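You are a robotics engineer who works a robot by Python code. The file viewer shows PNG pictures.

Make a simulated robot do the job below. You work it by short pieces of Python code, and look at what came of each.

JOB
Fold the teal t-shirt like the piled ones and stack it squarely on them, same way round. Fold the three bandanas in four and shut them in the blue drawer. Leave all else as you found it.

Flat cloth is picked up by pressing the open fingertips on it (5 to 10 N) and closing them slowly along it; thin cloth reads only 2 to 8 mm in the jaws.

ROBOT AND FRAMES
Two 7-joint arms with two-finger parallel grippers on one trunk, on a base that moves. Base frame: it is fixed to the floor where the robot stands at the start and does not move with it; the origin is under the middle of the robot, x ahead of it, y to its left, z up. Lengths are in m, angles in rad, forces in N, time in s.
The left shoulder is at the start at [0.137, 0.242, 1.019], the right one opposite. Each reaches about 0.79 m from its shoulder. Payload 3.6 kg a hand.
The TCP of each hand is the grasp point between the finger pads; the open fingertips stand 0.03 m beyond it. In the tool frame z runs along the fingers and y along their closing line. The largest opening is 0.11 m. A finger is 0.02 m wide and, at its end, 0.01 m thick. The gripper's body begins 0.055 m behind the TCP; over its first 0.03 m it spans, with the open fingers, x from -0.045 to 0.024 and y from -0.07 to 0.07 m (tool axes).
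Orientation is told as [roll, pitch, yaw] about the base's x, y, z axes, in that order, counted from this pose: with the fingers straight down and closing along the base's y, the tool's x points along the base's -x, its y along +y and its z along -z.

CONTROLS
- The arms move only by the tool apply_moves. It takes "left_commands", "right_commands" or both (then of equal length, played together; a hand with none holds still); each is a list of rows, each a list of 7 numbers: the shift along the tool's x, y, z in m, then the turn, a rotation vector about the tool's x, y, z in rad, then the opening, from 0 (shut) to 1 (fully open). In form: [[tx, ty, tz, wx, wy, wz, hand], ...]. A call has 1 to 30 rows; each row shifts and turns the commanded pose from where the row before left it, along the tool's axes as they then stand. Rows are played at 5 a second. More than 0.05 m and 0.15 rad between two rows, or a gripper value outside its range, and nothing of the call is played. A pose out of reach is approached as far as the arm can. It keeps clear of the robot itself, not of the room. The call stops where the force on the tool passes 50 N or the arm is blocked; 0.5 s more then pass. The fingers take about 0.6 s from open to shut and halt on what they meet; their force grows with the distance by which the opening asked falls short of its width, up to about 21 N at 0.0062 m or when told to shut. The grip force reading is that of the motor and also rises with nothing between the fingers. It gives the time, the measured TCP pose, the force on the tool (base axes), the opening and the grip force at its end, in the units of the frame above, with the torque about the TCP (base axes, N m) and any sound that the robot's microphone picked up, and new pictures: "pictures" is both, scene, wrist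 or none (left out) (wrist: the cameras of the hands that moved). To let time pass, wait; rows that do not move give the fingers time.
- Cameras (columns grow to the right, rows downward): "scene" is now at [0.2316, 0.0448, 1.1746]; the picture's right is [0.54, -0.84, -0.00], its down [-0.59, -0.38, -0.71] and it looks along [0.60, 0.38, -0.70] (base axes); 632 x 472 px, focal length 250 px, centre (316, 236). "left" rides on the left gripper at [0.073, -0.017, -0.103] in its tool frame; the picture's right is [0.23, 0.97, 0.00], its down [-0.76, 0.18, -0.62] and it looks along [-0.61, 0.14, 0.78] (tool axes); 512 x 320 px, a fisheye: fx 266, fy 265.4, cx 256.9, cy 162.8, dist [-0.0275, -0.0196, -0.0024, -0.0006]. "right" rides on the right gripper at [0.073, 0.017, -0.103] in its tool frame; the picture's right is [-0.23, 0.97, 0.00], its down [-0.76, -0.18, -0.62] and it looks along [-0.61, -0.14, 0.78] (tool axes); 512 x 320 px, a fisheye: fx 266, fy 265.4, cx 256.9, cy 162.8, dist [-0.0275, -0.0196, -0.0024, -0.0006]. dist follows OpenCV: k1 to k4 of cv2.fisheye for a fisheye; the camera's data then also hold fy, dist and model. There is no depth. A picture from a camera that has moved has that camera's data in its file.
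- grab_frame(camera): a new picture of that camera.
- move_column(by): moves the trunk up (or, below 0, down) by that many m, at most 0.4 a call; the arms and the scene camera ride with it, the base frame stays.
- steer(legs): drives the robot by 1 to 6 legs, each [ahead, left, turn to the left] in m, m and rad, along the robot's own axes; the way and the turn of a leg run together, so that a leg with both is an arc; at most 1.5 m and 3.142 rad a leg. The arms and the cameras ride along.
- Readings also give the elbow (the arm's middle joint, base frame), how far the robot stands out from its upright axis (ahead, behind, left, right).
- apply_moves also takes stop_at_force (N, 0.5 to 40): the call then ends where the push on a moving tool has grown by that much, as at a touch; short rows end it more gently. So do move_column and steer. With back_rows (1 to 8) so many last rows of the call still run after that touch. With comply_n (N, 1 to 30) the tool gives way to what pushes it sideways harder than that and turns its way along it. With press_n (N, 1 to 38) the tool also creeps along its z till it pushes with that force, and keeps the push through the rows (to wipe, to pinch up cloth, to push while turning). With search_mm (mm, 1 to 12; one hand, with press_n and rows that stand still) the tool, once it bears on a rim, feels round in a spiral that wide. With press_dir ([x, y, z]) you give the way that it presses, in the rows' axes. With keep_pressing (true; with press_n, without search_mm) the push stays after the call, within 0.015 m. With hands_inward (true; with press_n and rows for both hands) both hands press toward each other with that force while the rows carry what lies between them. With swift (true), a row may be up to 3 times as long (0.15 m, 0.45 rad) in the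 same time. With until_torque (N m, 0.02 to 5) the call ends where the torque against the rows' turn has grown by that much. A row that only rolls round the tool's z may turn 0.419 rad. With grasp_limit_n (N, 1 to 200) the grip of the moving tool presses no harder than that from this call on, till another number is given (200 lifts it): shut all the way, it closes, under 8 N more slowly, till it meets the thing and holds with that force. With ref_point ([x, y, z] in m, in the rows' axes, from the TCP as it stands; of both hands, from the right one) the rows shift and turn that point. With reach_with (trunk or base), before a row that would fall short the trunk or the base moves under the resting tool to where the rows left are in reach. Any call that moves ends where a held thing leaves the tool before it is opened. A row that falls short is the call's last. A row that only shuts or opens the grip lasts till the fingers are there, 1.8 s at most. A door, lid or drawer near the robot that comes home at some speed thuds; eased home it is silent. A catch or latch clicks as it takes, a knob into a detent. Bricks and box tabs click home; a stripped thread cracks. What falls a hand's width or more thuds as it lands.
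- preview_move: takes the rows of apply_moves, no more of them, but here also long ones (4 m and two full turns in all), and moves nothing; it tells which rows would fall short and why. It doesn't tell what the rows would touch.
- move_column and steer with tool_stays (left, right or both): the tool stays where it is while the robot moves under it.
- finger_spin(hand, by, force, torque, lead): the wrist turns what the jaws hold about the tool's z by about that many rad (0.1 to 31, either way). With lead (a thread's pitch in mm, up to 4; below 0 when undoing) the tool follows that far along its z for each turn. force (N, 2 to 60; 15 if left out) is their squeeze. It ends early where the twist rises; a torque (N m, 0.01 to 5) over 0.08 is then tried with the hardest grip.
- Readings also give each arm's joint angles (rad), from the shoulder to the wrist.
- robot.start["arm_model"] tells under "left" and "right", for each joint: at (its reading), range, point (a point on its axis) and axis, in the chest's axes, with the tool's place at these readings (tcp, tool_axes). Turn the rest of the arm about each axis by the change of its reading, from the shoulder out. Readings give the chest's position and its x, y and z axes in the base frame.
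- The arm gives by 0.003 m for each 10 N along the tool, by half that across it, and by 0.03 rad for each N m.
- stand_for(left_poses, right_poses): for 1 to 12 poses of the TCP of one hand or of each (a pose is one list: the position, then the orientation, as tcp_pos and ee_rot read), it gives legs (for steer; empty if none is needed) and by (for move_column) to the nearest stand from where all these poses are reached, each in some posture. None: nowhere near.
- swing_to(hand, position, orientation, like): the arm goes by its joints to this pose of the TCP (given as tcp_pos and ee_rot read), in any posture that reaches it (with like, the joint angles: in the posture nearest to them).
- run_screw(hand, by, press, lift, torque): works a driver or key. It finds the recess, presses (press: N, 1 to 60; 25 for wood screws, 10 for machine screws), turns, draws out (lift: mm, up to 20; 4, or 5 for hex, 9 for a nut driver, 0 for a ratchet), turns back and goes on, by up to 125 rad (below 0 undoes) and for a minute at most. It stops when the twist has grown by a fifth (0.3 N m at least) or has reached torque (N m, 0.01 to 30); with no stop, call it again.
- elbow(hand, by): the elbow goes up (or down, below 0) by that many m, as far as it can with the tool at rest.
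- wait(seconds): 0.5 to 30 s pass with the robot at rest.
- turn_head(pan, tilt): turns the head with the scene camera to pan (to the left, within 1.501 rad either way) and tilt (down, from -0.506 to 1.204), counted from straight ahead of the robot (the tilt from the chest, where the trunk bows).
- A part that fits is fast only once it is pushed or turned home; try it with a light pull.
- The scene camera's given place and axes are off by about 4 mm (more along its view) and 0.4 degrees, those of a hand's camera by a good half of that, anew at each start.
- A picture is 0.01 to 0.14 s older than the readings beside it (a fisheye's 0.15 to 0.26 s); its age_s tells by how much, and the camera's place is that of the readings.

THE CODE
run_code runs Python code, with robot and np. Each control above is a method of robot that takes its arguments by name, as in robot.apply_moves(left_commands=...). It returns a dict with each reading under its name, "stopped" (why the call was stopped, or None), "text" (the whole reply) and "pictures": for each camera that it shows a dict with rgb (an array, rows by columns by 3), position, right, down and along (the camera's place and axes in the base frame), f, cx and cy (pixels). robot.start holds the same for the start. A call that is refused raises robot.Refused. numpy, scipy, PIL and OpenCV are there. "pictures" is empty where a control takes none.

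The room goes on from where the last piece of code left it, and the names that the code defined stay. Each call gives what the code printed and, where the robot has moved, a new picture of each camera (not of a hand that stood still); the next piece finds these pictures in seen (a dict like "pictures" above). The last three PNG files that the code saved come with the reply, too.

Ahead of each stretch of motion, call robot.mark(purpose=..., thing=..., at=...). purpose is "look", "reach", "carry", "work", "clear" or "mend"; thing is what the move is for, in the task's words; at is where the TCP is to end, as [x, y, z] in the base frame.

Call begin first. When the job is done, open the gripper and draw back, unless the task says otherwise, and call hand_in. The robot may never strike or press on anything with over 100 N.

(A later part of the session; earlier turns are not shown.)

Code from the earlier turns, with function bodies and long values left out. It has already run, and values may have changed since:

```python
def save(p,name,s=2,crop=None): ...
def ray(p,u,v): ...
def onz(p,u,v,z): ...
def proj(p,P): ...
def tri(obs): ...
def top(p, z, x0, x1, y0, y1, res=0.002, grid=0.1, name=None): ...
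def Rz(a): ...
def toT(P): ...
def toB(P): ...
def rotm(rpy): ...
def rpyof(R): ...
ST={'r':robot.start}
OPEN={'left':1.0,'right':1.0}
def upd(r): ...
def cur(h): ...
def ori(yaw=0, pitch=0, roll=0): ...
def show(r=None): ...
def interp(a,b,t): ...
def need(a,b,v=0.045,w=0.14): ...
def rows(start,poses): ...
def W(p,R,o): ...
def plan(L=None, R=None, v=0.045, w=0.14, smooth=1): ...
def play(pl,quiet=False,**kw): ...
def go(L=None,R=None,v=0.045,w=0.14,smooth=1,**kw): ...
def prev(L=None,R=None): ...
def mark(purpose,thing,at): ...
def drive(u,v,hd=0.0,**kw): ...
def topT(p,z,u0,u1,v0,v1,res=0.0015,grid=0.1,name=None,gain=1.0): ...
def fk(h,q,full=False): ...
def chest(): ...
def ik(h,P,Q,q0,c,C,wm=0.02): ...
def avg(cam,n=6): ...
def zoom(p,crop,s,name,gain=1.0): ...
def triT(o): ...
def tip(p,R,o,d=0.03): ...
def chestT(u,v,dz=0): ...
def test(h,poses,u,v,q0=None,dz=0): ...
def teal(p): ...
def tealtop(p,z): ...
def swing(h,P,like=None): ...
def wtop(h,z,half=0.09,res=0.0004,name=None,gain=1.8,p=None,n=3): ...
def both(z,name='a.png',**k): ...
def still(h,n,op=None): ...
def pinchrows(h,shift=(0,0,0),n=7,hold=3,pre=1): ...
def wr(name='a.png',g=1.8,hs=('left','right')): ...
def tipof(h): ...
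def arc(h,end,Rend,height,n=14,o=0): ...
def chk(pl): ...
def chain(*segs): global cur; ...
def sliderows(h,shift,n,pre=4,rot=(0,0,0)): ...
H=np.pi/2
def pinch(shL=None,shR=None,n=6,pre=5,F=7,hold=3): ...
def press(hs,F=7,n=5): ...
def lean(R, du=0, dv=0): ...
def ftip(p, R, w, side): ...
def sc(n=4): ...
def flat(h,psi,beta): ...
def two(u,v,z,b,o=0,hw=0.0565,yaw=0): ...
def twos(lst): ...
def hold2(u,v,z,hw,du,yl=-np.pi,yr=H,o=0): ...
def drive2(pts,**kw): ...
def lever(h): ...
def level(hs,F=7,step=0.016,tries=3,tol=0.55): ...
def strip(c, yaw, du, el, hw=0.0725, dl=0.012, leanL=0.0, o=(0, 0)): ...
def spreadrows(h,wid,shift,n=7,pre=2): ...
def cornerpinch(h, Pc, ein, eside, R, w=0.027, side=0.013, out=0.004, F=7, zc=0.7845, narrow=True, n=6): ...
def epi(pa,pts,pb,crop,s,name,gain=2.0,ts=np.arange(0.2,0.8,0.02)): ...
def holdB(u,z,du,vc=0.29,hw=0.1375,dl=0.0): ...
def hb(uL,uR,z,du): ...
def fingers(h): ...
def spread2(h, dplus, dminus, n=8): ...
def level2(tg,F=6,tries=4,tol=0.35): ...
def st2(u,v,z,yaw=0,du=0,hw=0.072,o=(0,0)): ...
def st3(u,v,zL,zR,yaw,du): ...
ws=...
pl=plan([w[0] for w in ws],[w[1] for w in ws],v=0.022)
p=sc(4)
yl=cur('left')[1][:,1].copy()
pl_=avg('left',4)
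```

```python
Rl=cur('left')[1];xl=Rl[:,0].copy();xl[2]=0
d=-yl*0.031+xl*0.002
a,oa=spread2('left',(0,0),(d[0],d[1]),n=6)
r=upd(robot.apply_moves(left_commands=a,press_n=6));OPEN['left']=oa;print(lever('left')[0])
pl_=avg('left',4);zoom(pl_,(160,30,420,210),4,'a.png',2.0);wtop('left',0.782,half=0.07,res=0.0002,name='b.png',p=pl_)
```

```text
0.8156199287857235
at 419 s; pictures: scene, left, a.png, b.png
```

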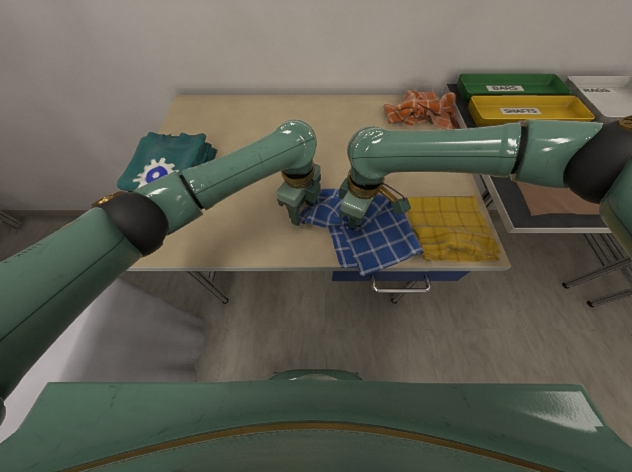

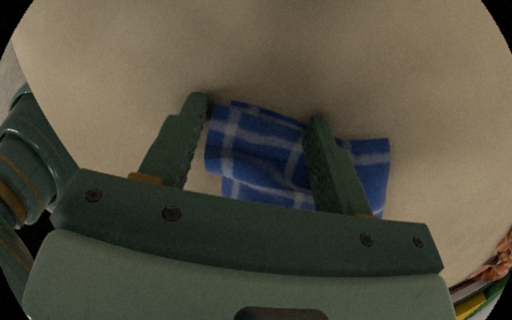

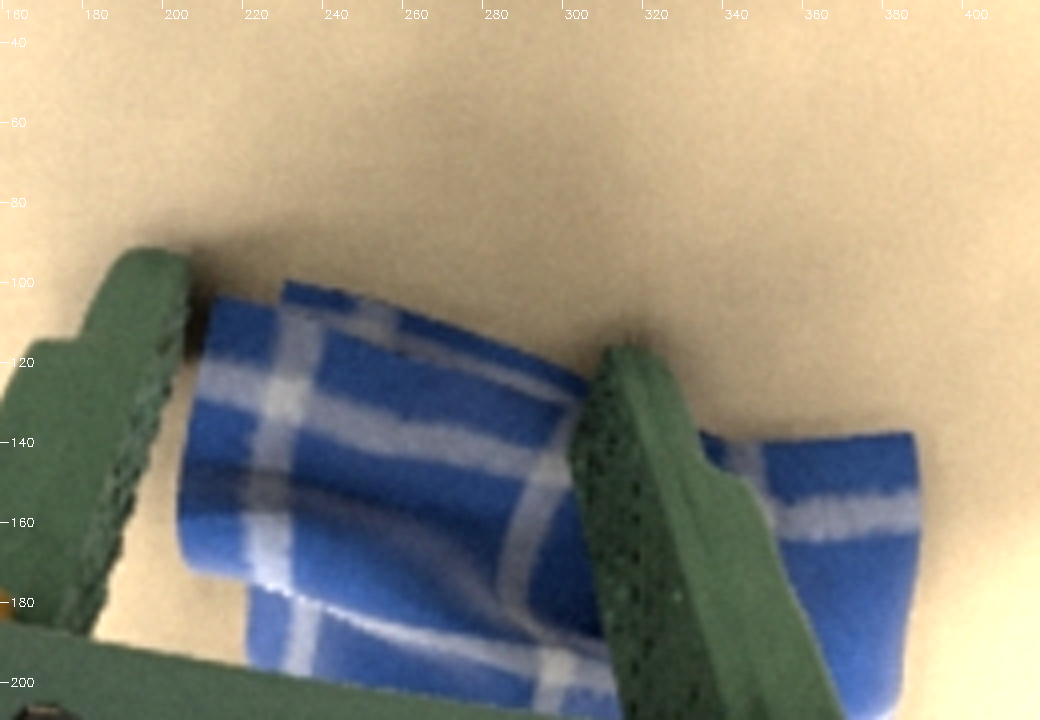

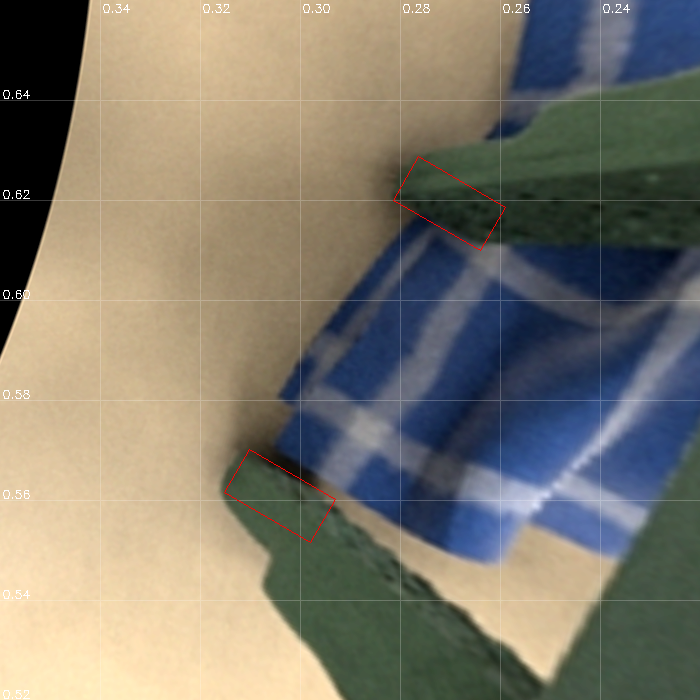

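```python
ein=np.array([0.815,-0.58,0]);es=np.array([-0.58,-0.815,0]);w=0.044
R=ori(np.arctan2(ein[1],ein[0])-H);f=np.array([0.569,0.305,0])+ein*0.0145+es*0.0105
R0=cur('left')[1]
go([tip(tipof('left')+[0,0,0.012],R0,OPEN['left']),ftip(f+[0,0,0.795],R,w,-ein),ftip(f+[0,0,0.7835],R,w,-ein)],None,v=0.008,quiet=True)
r=press(['left'],10,4)
level2({'left':0.0},10,tries=2,tol=0.35)
wtop('left',0.782,half=0.07,res=0.0002,name='b.png')
```

```text
{'left': (array([0.5961, 0.2736, 0.7811]), 9.8)}
levers {'left': 0.91} {'left': 9.8}
levers {'left': -0.21} {'left': 10.6}
at 423 s; pictures: scene, left, b.png
```

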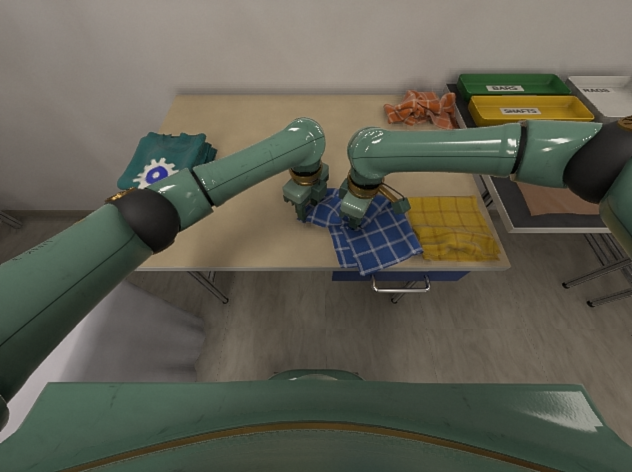

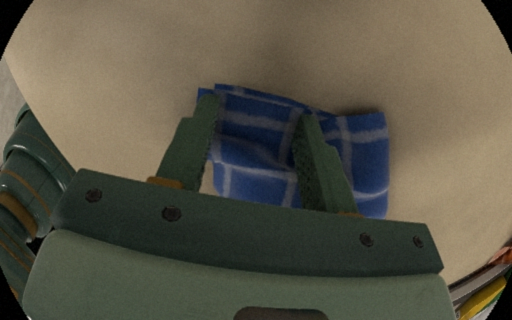

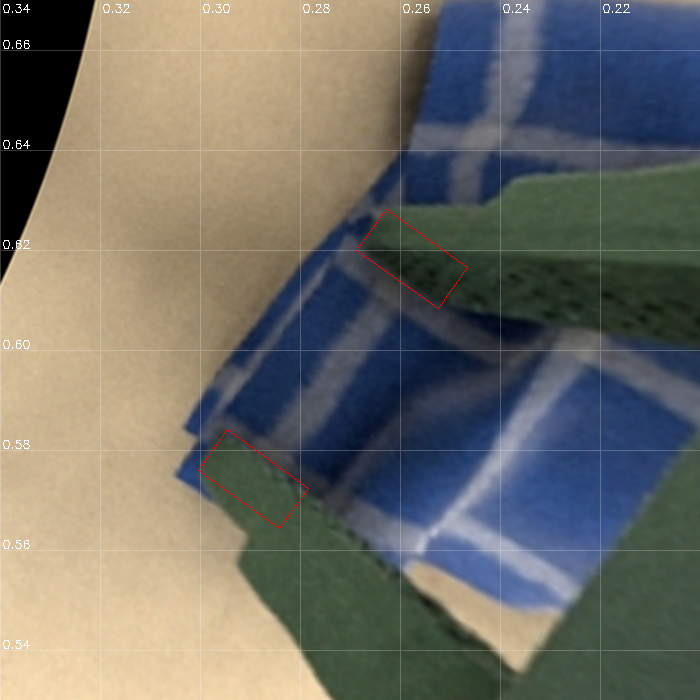

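```python
t0=tipof('left');R0=cur('left')[1];o=OPEN['left']
ps=[tip(t0+[0,0,0.007],R0,o),tip(t0+ein*0.0045+[0,0,0.007],R0,o),tip(t0+ein*0.0045+[0,0,0.002],R0,o)]
play({'left':ps},quiet=True)
r=press(['left'],10,4);level2({'left':-0.05},10,tries=2,tol=0.4)
pinch(tuple(ein*0.004),None,n=11,pre=0,F=10,hold=4)
if ST['r']['left_width']>0.001:
    mark('work','blue bandana',[0.6,0.265,0.87])
    a,b=st2(0.575,0.205,0.84,-0.4,0,hw=0.071)
    go([a],[b],v=0.02)
pl_=avg('left',4);zoom(pl_,(160,30,420,210),4,'a.png',2.0);wr('b.png')
```

```text
{'left': (array([0.5998, 0.2708, 0.7812]), 10.2)}
levers {'left': -0.0} {'left': 10.2}
left T [0.6031 0.2688 0.8118] rpy [ 0.009  0.004 -2.199] F [0.4 0.  0.9] w 0.0084 gf 0.1 elb [0.41 0.49 1.02] q [1.192, 0.075, -1.222, 1.103, 1.564, -1.897, -0.653]
right T [0.5516 0.1513 0.8257] rpy [ 0.003 -0.002  1.074] F [-0.1  0.1  0.2] w 0.0031 gf 6.0 elb [ 0.43 -0.09  1.11] q [1.546, 0.414, -1.813, 1.564, 1.831, -1.491, 0.552]
t 429.2 stopped stopped in row 9 (left hand): the held thing left the tool; the commanded pose is now the measured one | base T [0.0563 0.2519] -0.004 chest [0.1163 0.2502 1.174 ] trunk [-0.287, 0.476]
   ["left joints allow a turn about the tool's z of: [2.269, -3.665]", 'stopped in row 9 (left hand): the held thing left the tool; the commanded pose is now the measured one']
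left T [0.6027 0.2701 0.8698] rpy [ 0.002 -0.006 -1.97 ] F [-0.2 -0.6 -0.4] w 0.0023 gf 11.4 elb [0.42 0.5  1.04] q [1.283, 0.112, -1.21, 1.208, 1.74, -2.056, -0.286]
right T [0.5559 0.139  0.8697] rpy [-0.     0.002  1.172] F [0.3 0.8 0.1] w 0.0031 gf 5.1 elb [ 0.42 -0.11  1.14] q [1.628, 0.464, -1.785, 1.628, 1.927, -1.573, 0.476]
t 430.4 stopped None | base T [0.0563 0.2519] -0.004 chest [0.1164 0.2501 1.1741] trunk [-0.287, 0.476]
   ["left joints allow a turn about the tool's z of: [2.618, -3.316]", "right joints allow a turn about the tool's z of: [2.967, -3.665]"]
at 430 s; pictures: scene, right, left, a.png, b.png
```

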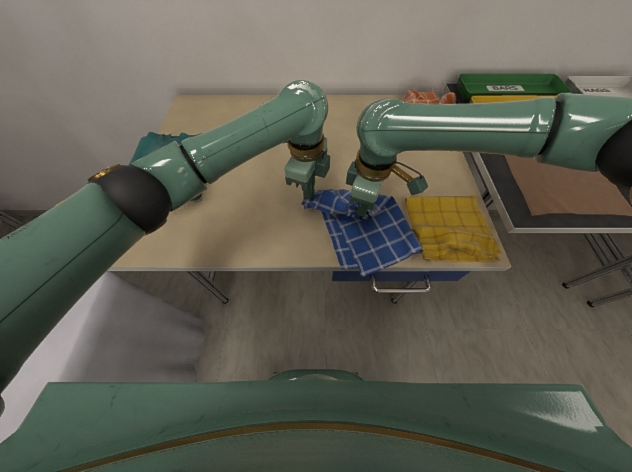

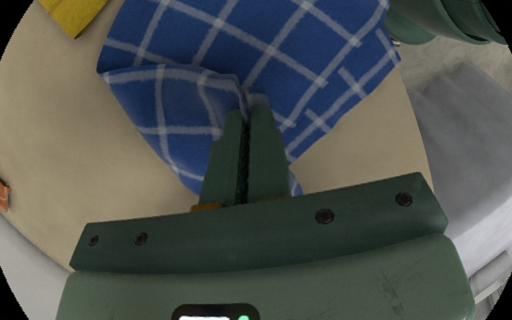

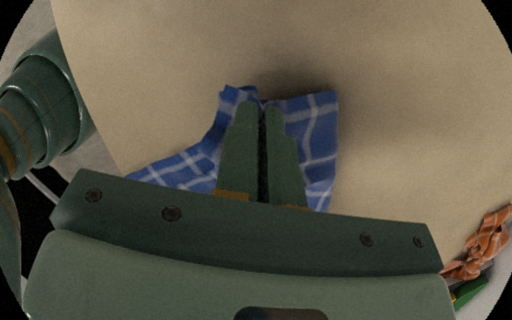

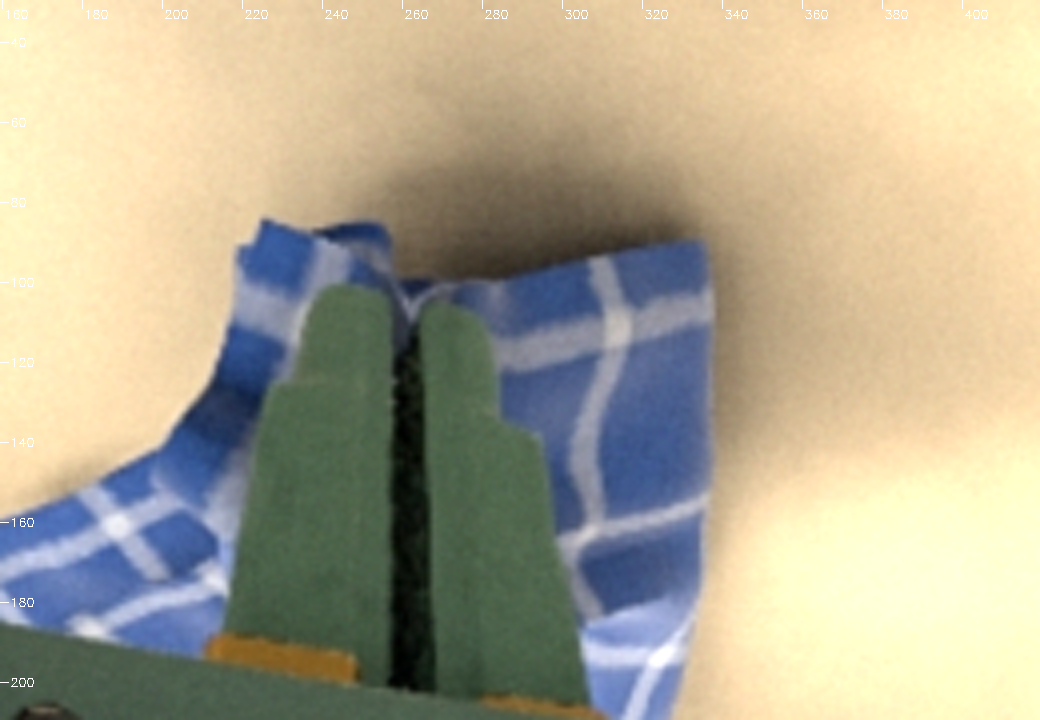

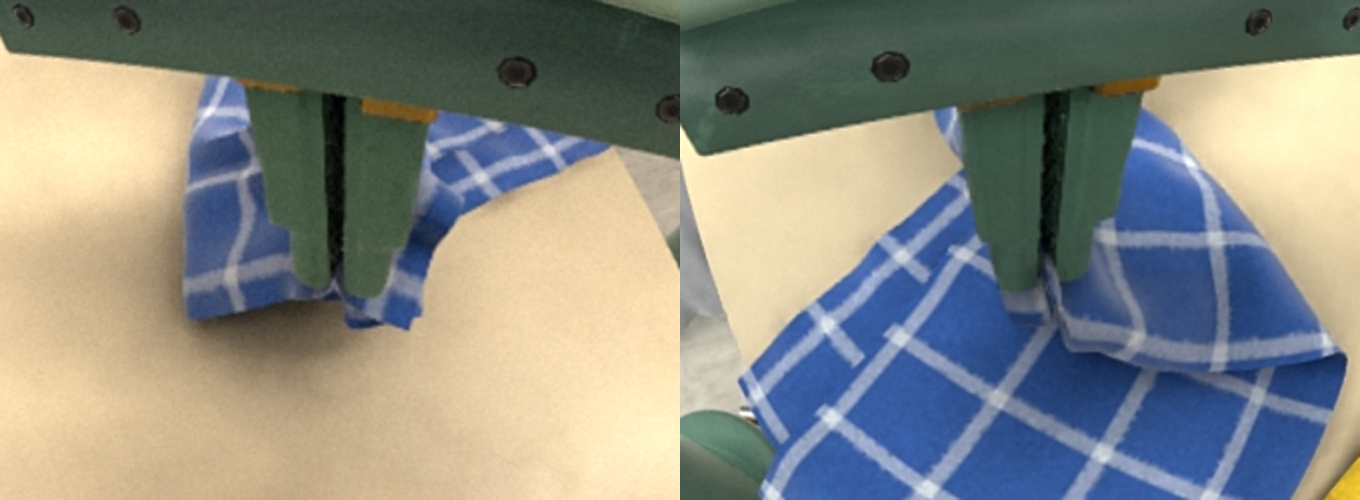

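```python
print(proj(pl_,[toB([0.584,0.303,0.782]),toB([0.60,0.285,0.782]),toB([0.66,0.255,0.785]),toB(tipof('left'))]))
p=sc(8);zoom(p,(285,170,385,245),11,'a.png',2.0)
pl_=avg('left',8);zoom(pl_,(200,60,350,170),7,'b.png',2.2)
```

```text
[[223.3744  46.6228]
 [249.6215  65.0715]
 [332.1244  92.1605]
 [256.7246 119.5006]]
at 430 s; pictures: a.png, b.png
```

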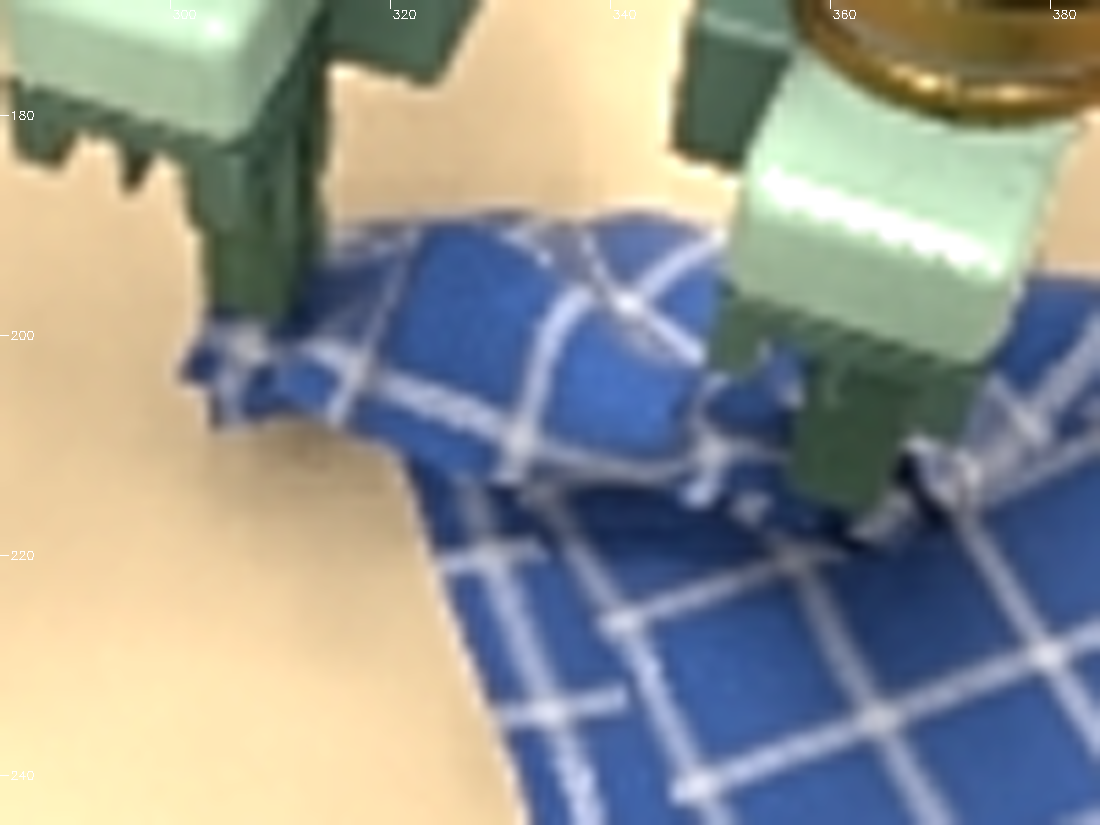

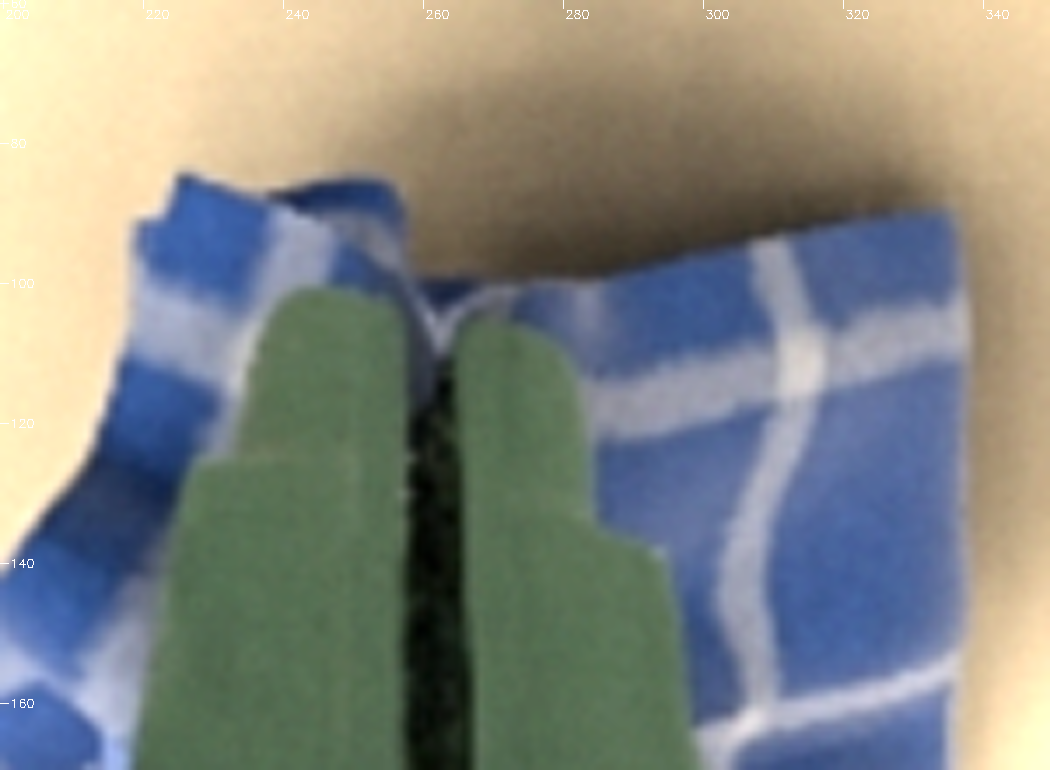

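```python
mark('mend','blue bandana loose corners',[0.603,0.269,0.812])
Rl=ori(-2.15)
a,b=st2(0.575,0.208,0.80,-0.45,0,hw=0.071)
go([tip([0.603,0.269,0.785],Rl,0)],[b],v=0.02,quiet=True)
r=press(['left'],8,3)
r=upd(robot.apply_moves(left_commands=spreadrows('left',0.022,(0,0,0),n=3,pre=0),press_n=8));OPEN['left']=0.022/0.11;print(r['stopped'],lever('left')[0])
pl_=avg('left',4);zoom(pl_,(200,60,350,170),7,'b.png',2.2)
```

```text
{'left': (array([0.6028, 0.2697, 0.7811]), 10.9)}
None 0.13282889127710845
at 434 s; pictures: scene, right, left, b.png
```

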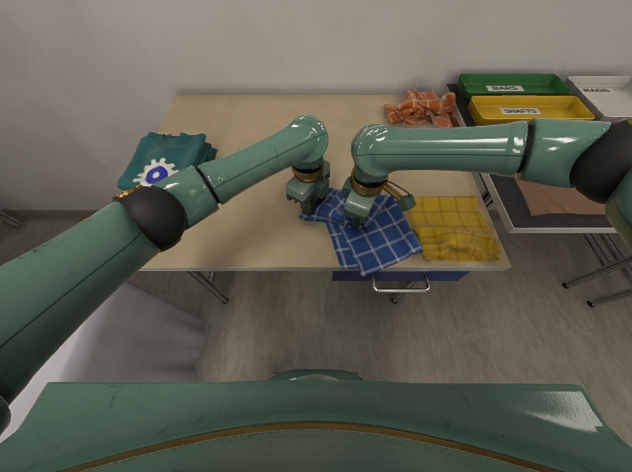

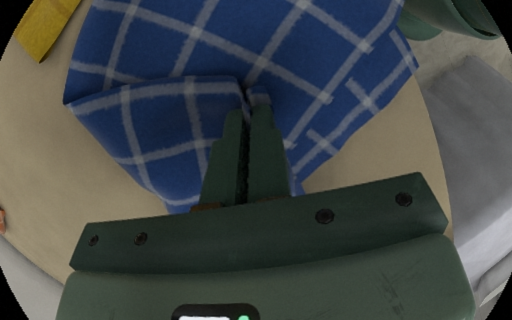

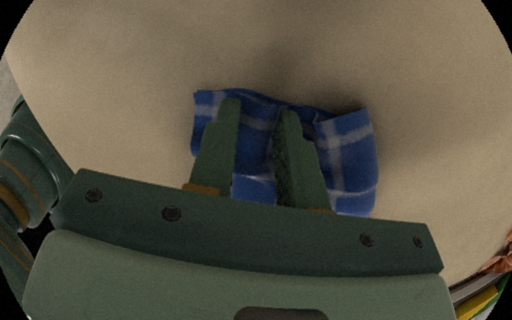

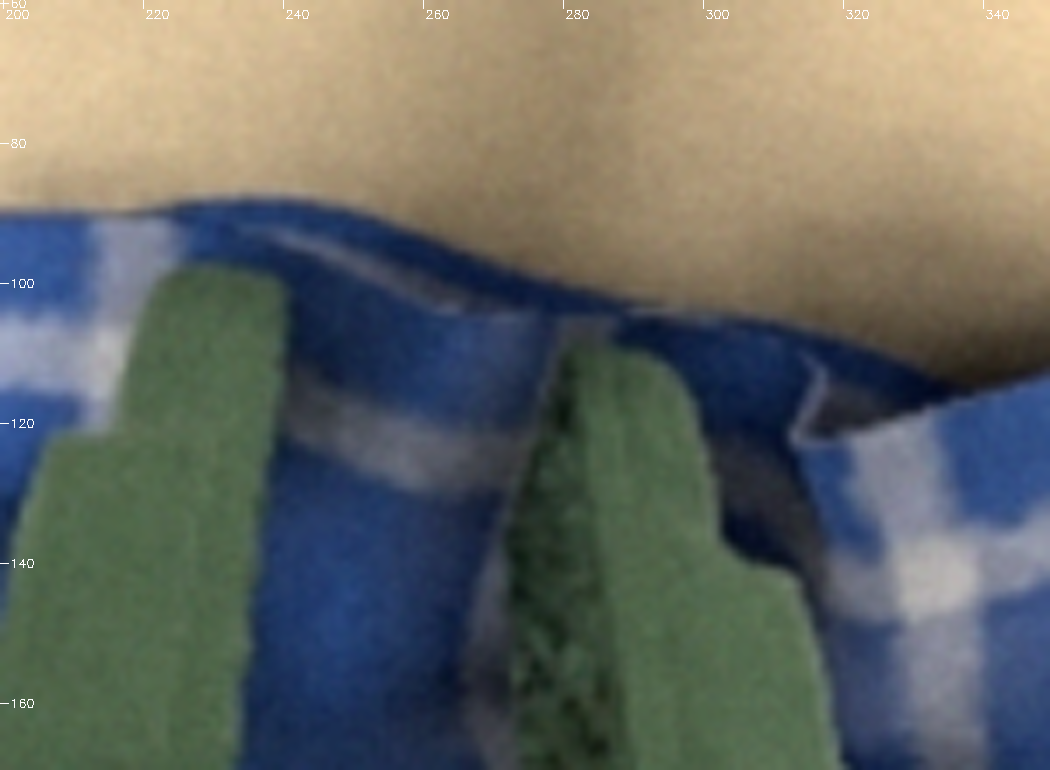

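```python
wtop('left',0.782,half=0.07,res=0.0002,name='b.png',p=pl_);zoom(pl_,(170,60,400,220),5,'a.png',2.2);print(fingers('left'))
```

```text
(array([0.6153, 0.2607, 0.781 ]), array([0.5895, 0.2777, 0.7812]))
at 434 s; pictures: b.png, a.png
```

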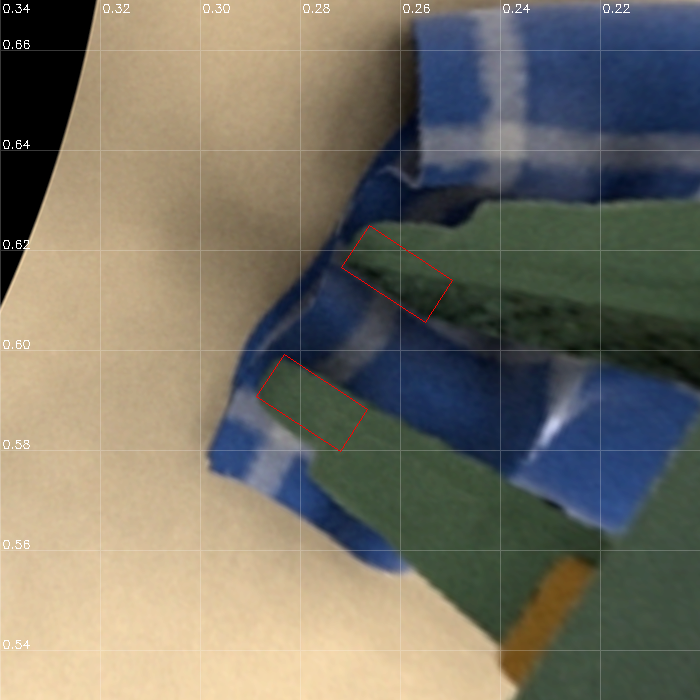

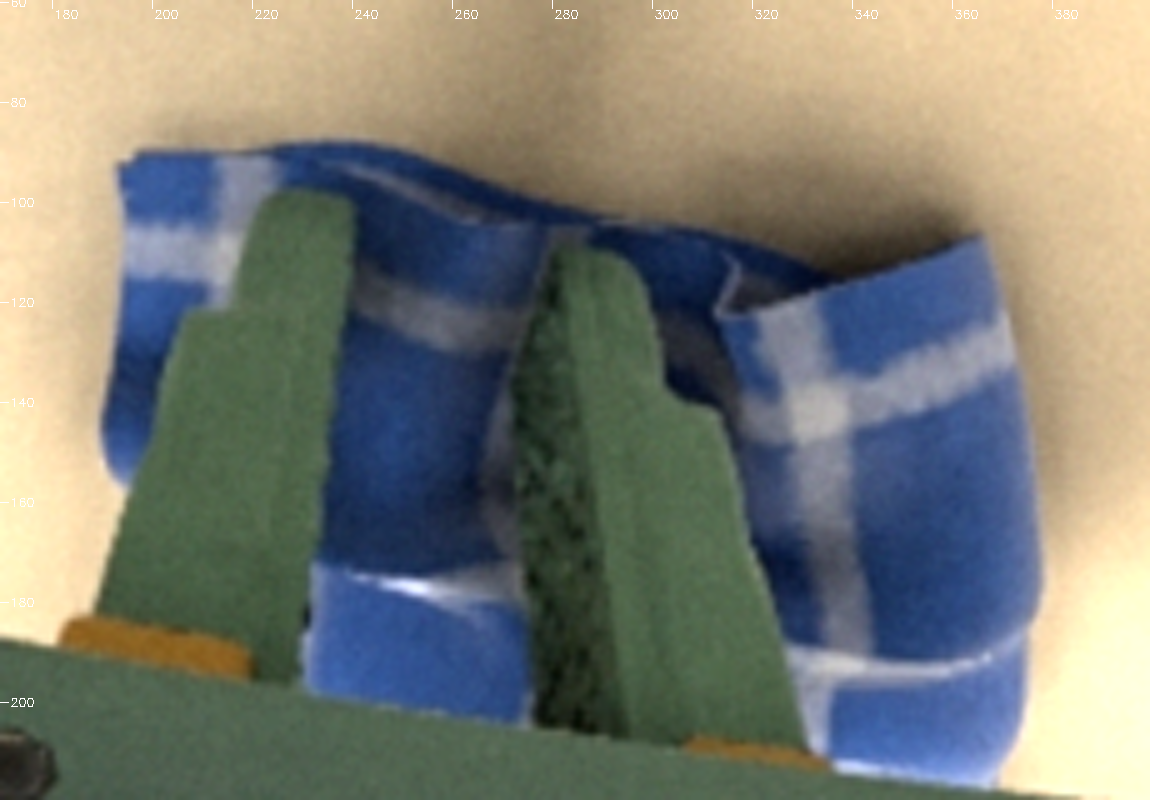

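```python
R0=cur('left')[1];ein=np.array([0.835,-0.55,0]);es=np.array([-0.55,-0.835,0]);w=0.046
f=np.array([0.578,0.298,0])+ein*0.0065+es*0.0125;t0=tipof('left')
ps=[tip(t0+[0,0,0.009],R0,OPEN['left']),ftip(f+[0,0,0.791],R0,w,-ein),ftip(f+[0,0,0.791],R0,w,-ein),ftip(f+[0,0,0.791],R0,w,-ein),ftip(f+[0,0,0.7835],R0,w,-ein)]
play({'left':ps},quiet=True)
r=press(['left'],10,4);level2({'left':0.0},10,tries=2,tol=0.4)
wtop('left',0.782,half=0.07,res=0.0002,name='b.png')
def pinch2(shL=None,shR=None,n=11,F=9,hold=4):
    r=pinch(shL,shR,n=n,pre=0,F=F,hold=hold);hs=[h for h,s in(('left',shL),('right',shR)) if s is not None]
    for k in range(2):
        if r['stopped'] or max(r[h+'_width'] for h in hs)>0.006:
            r=upd(robot.apply_moves(press_n=F*0.7,**{h+'_commands':still(h,4,0) for h in hs}));print('again',r['stopped'],[r[h+'_width'] for h in hs])
    return r
r=pinch2(tuple(ein*0.004),None,F=10)
pl_=avg('left',4);zoom(pl_,(170,60,400,220),5,'a.png',2.2)
```

```text
{'left': (array([0.6006, 0.2693, 0.7812]), 11.1)}
levers {'left': -0.11} {'left': 11.1}
left T [0.6041 0.266  0.8113] rpy [-0.002  0.002 -2.151] F [-1.8  0.6  9.5] w 0.0101 gf 20.7 elb [0.41 0.48 1.02] q [1.196, 0.054, -1.215, 1.065, 1.566, -1.906, -0.618]
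right T [0.5515 0.1448 0.8305] rpy [0.002 0.002 1.125] F [-0.1  0.3  0.2] w 0.0031 gf 5.2 elb [ 0.42 -0.1   1.11] q [1.55, 0.433, -1.803, 1.578, 1.838, -1.508, 0.501]
t 441.4 stopped None | base T [0.0563 0.2519] -0.004 chest [0.1155 0.2505 1.1741] trunk [-0.287, 0.476]
   ["left joints allow a turn about the tool's z of: [2.269, -3.491]"]
again None [0.01]
again None [0.0099]
at 443 s; pictures: scene, left, b.png, a.png
```

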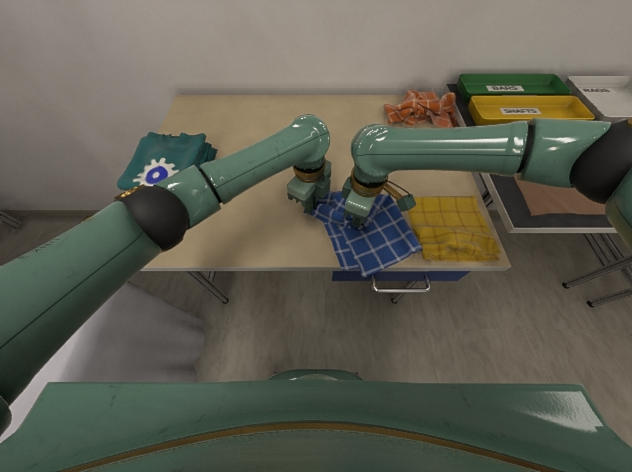

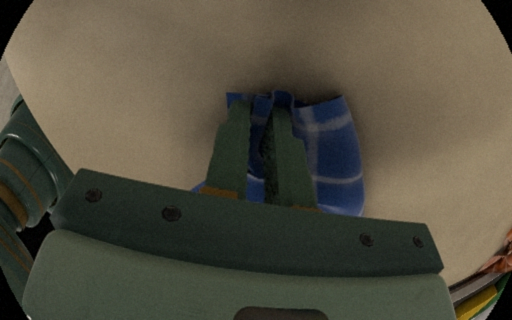

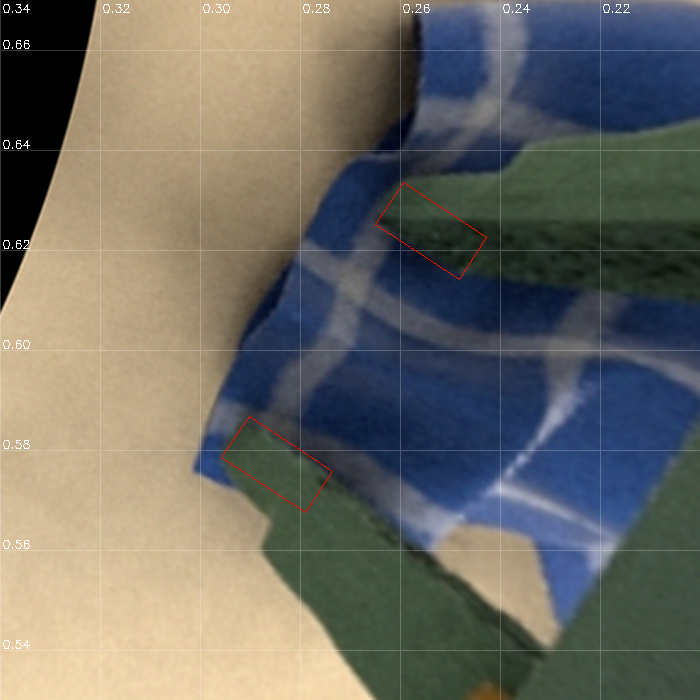

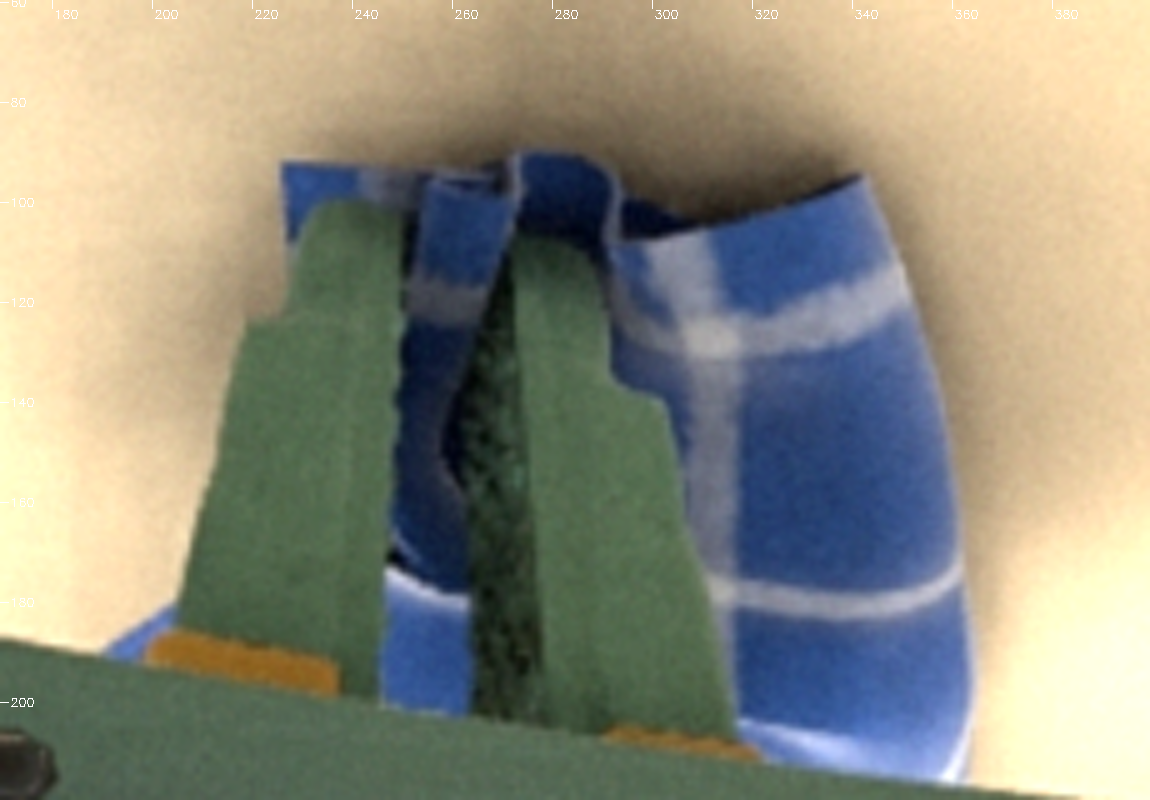

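```python
mark('carry','blue bandana',[0.57,0.25,0.97])
a0=tip(tipof('left')+[0,0,0.015],cur('left')[1],0);b0=tip(tipof('right')+[0,0,0.008],cur('right')[1],0)
a,b=st2(0.57,0.185,0.94,-0.15,0,hw=0.071)
play(chain(([a0],[b0],0.006),([a],[b],0.03)))
pl_=avg('left',4);zoom(pl_,(130,0,400,200),4,'a.png',2.2);wr('b.png')
p=sc(4);zoom(p,(280,130,450,290),6,'c.png',1.8)
```

```text
left T [0.5809 0.2551 0.9668] rpy [-0.007  0.005 -1.72 ] F [ 0.3 -0.3 -0.4] w 0.0024 gf 4.0 elb [0.44 0.5  1.11] q [1.503, 0.131, -1.279, 1.354, 2.082, -2.222, 0.236]
right T [0.5688 0.1138 0.9695] rpy [-0.003  0.     1.415] F [-0.2  0.   0. ] w 0.0031 gf 5.3 elb [ 0.42 -0.13  1.19] q [1.803, 0.546, -1.705, 1.672, 2.168, -1.77, 0.25]
t 445.9 stopped None | base T [0.0563 0.252 ] -0.004 chest [0.1167 0.2505 1.1741] trunk [-0.287, 0.476]
   ["left joints allow a turn about the tool's z of: [3.491, -3.491]", "right joints allow a turn about the tool's z of: [3.316, -3.84]"]
at 446 s; pictures: scene, right, left, a.png, b.png, c.png
```

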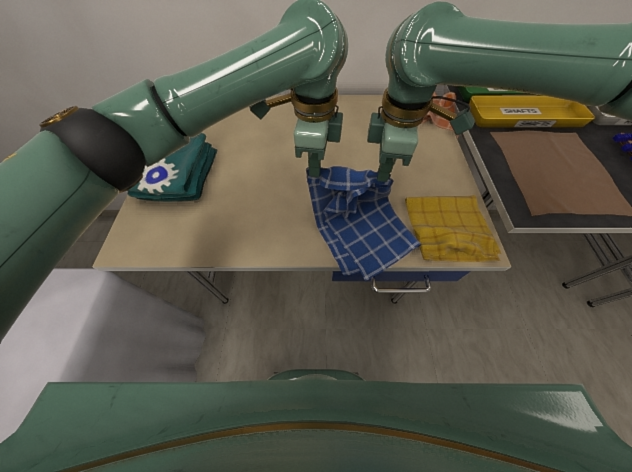

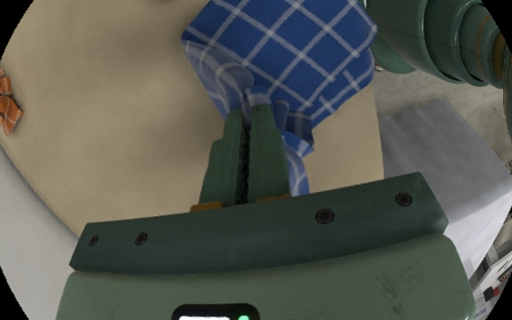

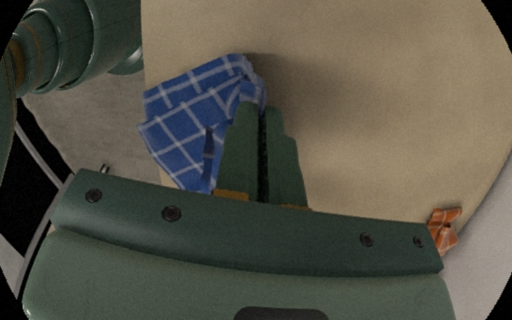

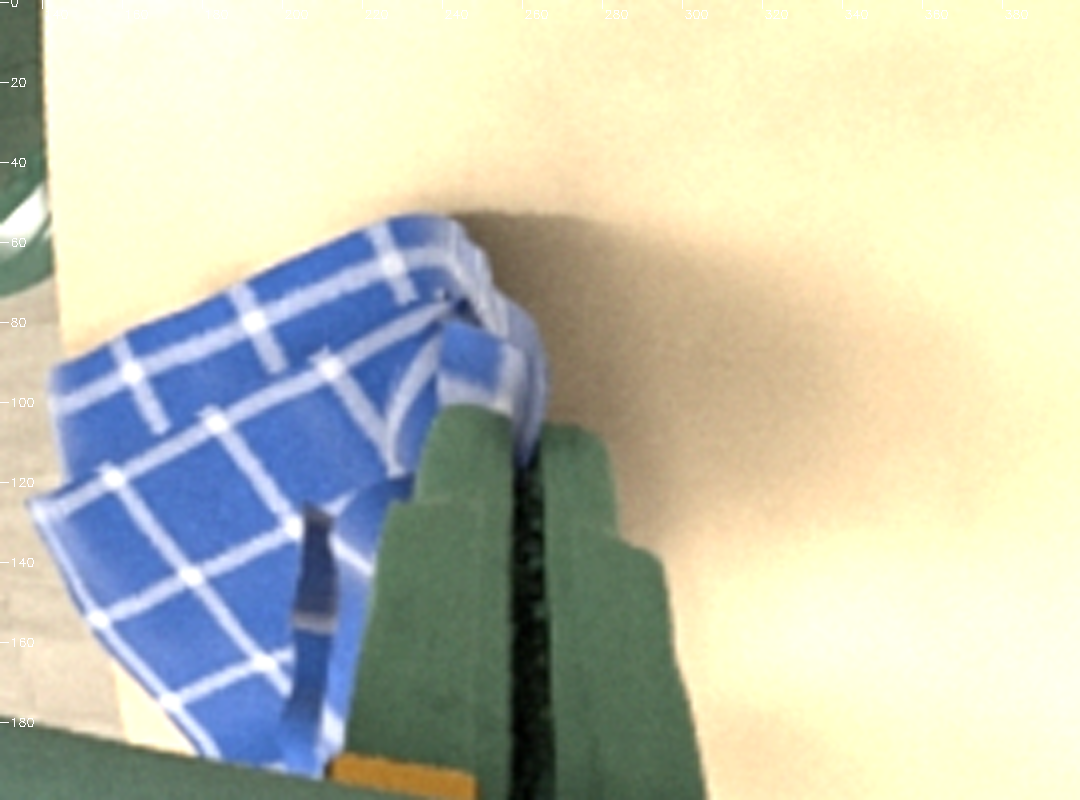

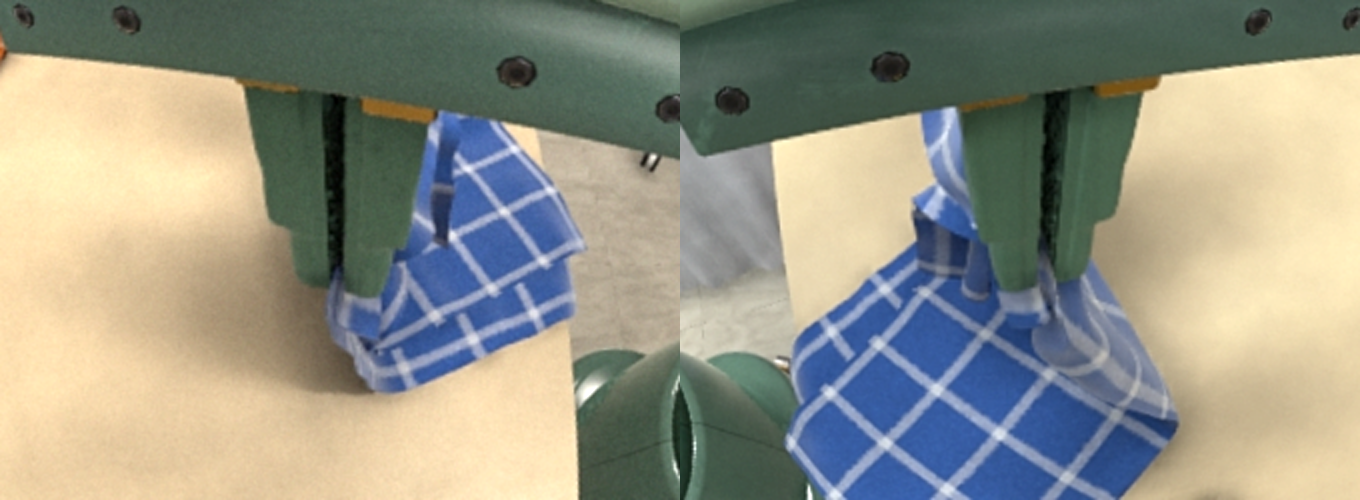

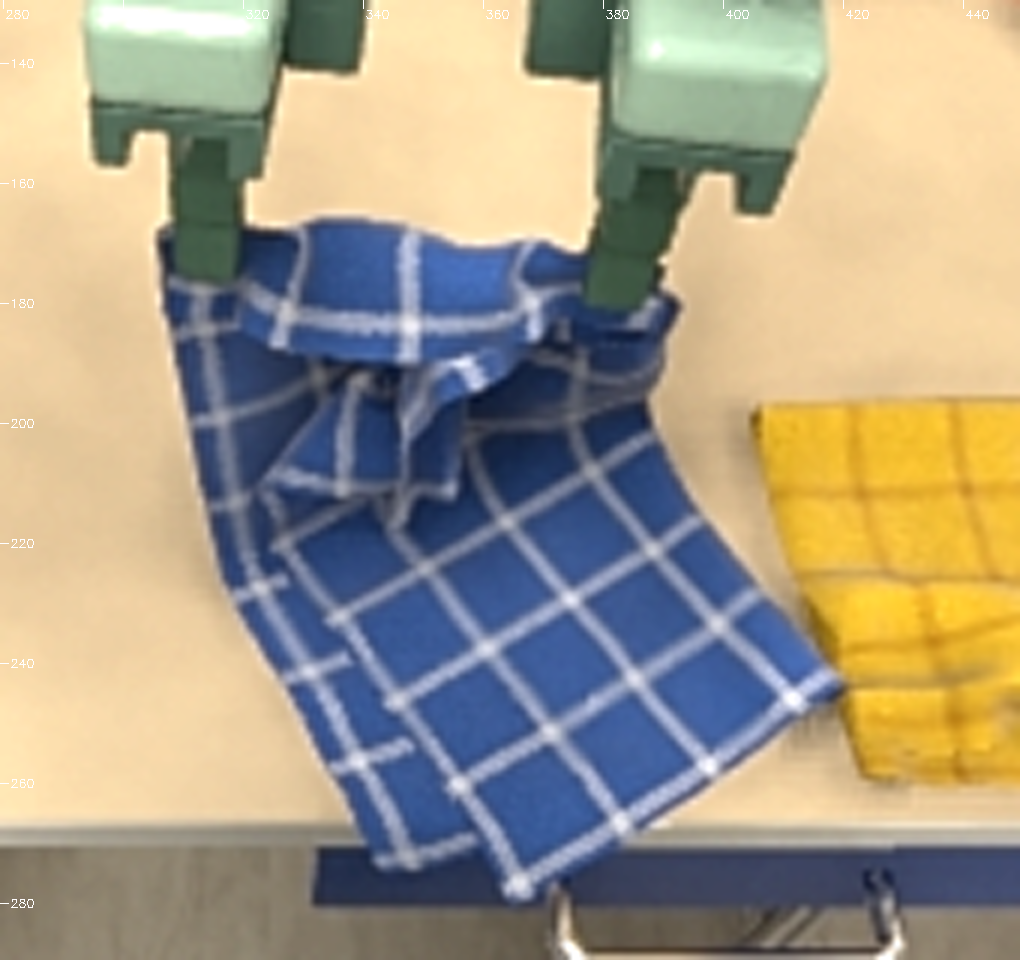

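```python
mark('mend','blue bandana',[0.67,0.31,0.825])
L=[tip([0.635,0.29,0.875],lean(ori(-H+0.15),0.1),0),tip([0.675,0.315,0.80],lean(ori(-H+0.3),0.15),0)]
Rr=[tip([0.655,0.15,0.875],lean(ori(H+0.15),0.2),0),tip([0.716,0.178,0.80],lean(ori(H+0.3),0.3),0)]
pl=plan(L,Rr,v=0.025)
if chk(pl): play(pl)
p=sc(4);topT(p,0.782,0.38,0.85,-0.10,0.45,0.0005,0.05,'b.png',1.5);wr('a.png')
for du in (0.6,0.8):
    for yw in (0,-0.4):
        P=tip([0.435,0.15,0.78],Rz(yw)@lean(ori(-H),du),0.4)
        print(du,yw,prev([P],None)['text'][:200])
```

```text
every row is in reach
left T [0.6712 0.3149 0.8297] rpy [ 0.146 -0.049 -1.277] F [-0.1 -0.2  0. ] w 0.0024 gf 4.9 elb [0.42 0.5  1.04] q [1.276, 0.127, -1.234, 0.986, 1.463, -1.709, 0.054]
right T [0.7069 0.1786 0.8287] rpy [-0.286  0.086  1.861] F [0.1 0.4 0.1] w 0.0031 gf 5.9 elb [ 0.43 -0.    1.08] q [1.442, 0.12, -1.602, 0.894, 1.532, -1.344, -0.623]
t 448.9 stopped None | base T [0.0563 0.2519] -0.004 chest [0.1166 0.2506 1.1741] trunk [-0.287, 0.476]
   ["left joints allow a turn about the tool's z of: [2.967, -2.967]", "right joints allow a turn about the tool's z of: [3.491, -2.269]"]
every row is in reach
0.6 0 every row is in reach
every row is in reach
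0.6 -0.4 every row is in reach
every row is in reach
0.8 0 every row is in reach
every row is in reach
0.8 -0.4 every row is in reach
at 449 s; pictures: scene, right, left, b.png, a.png
```

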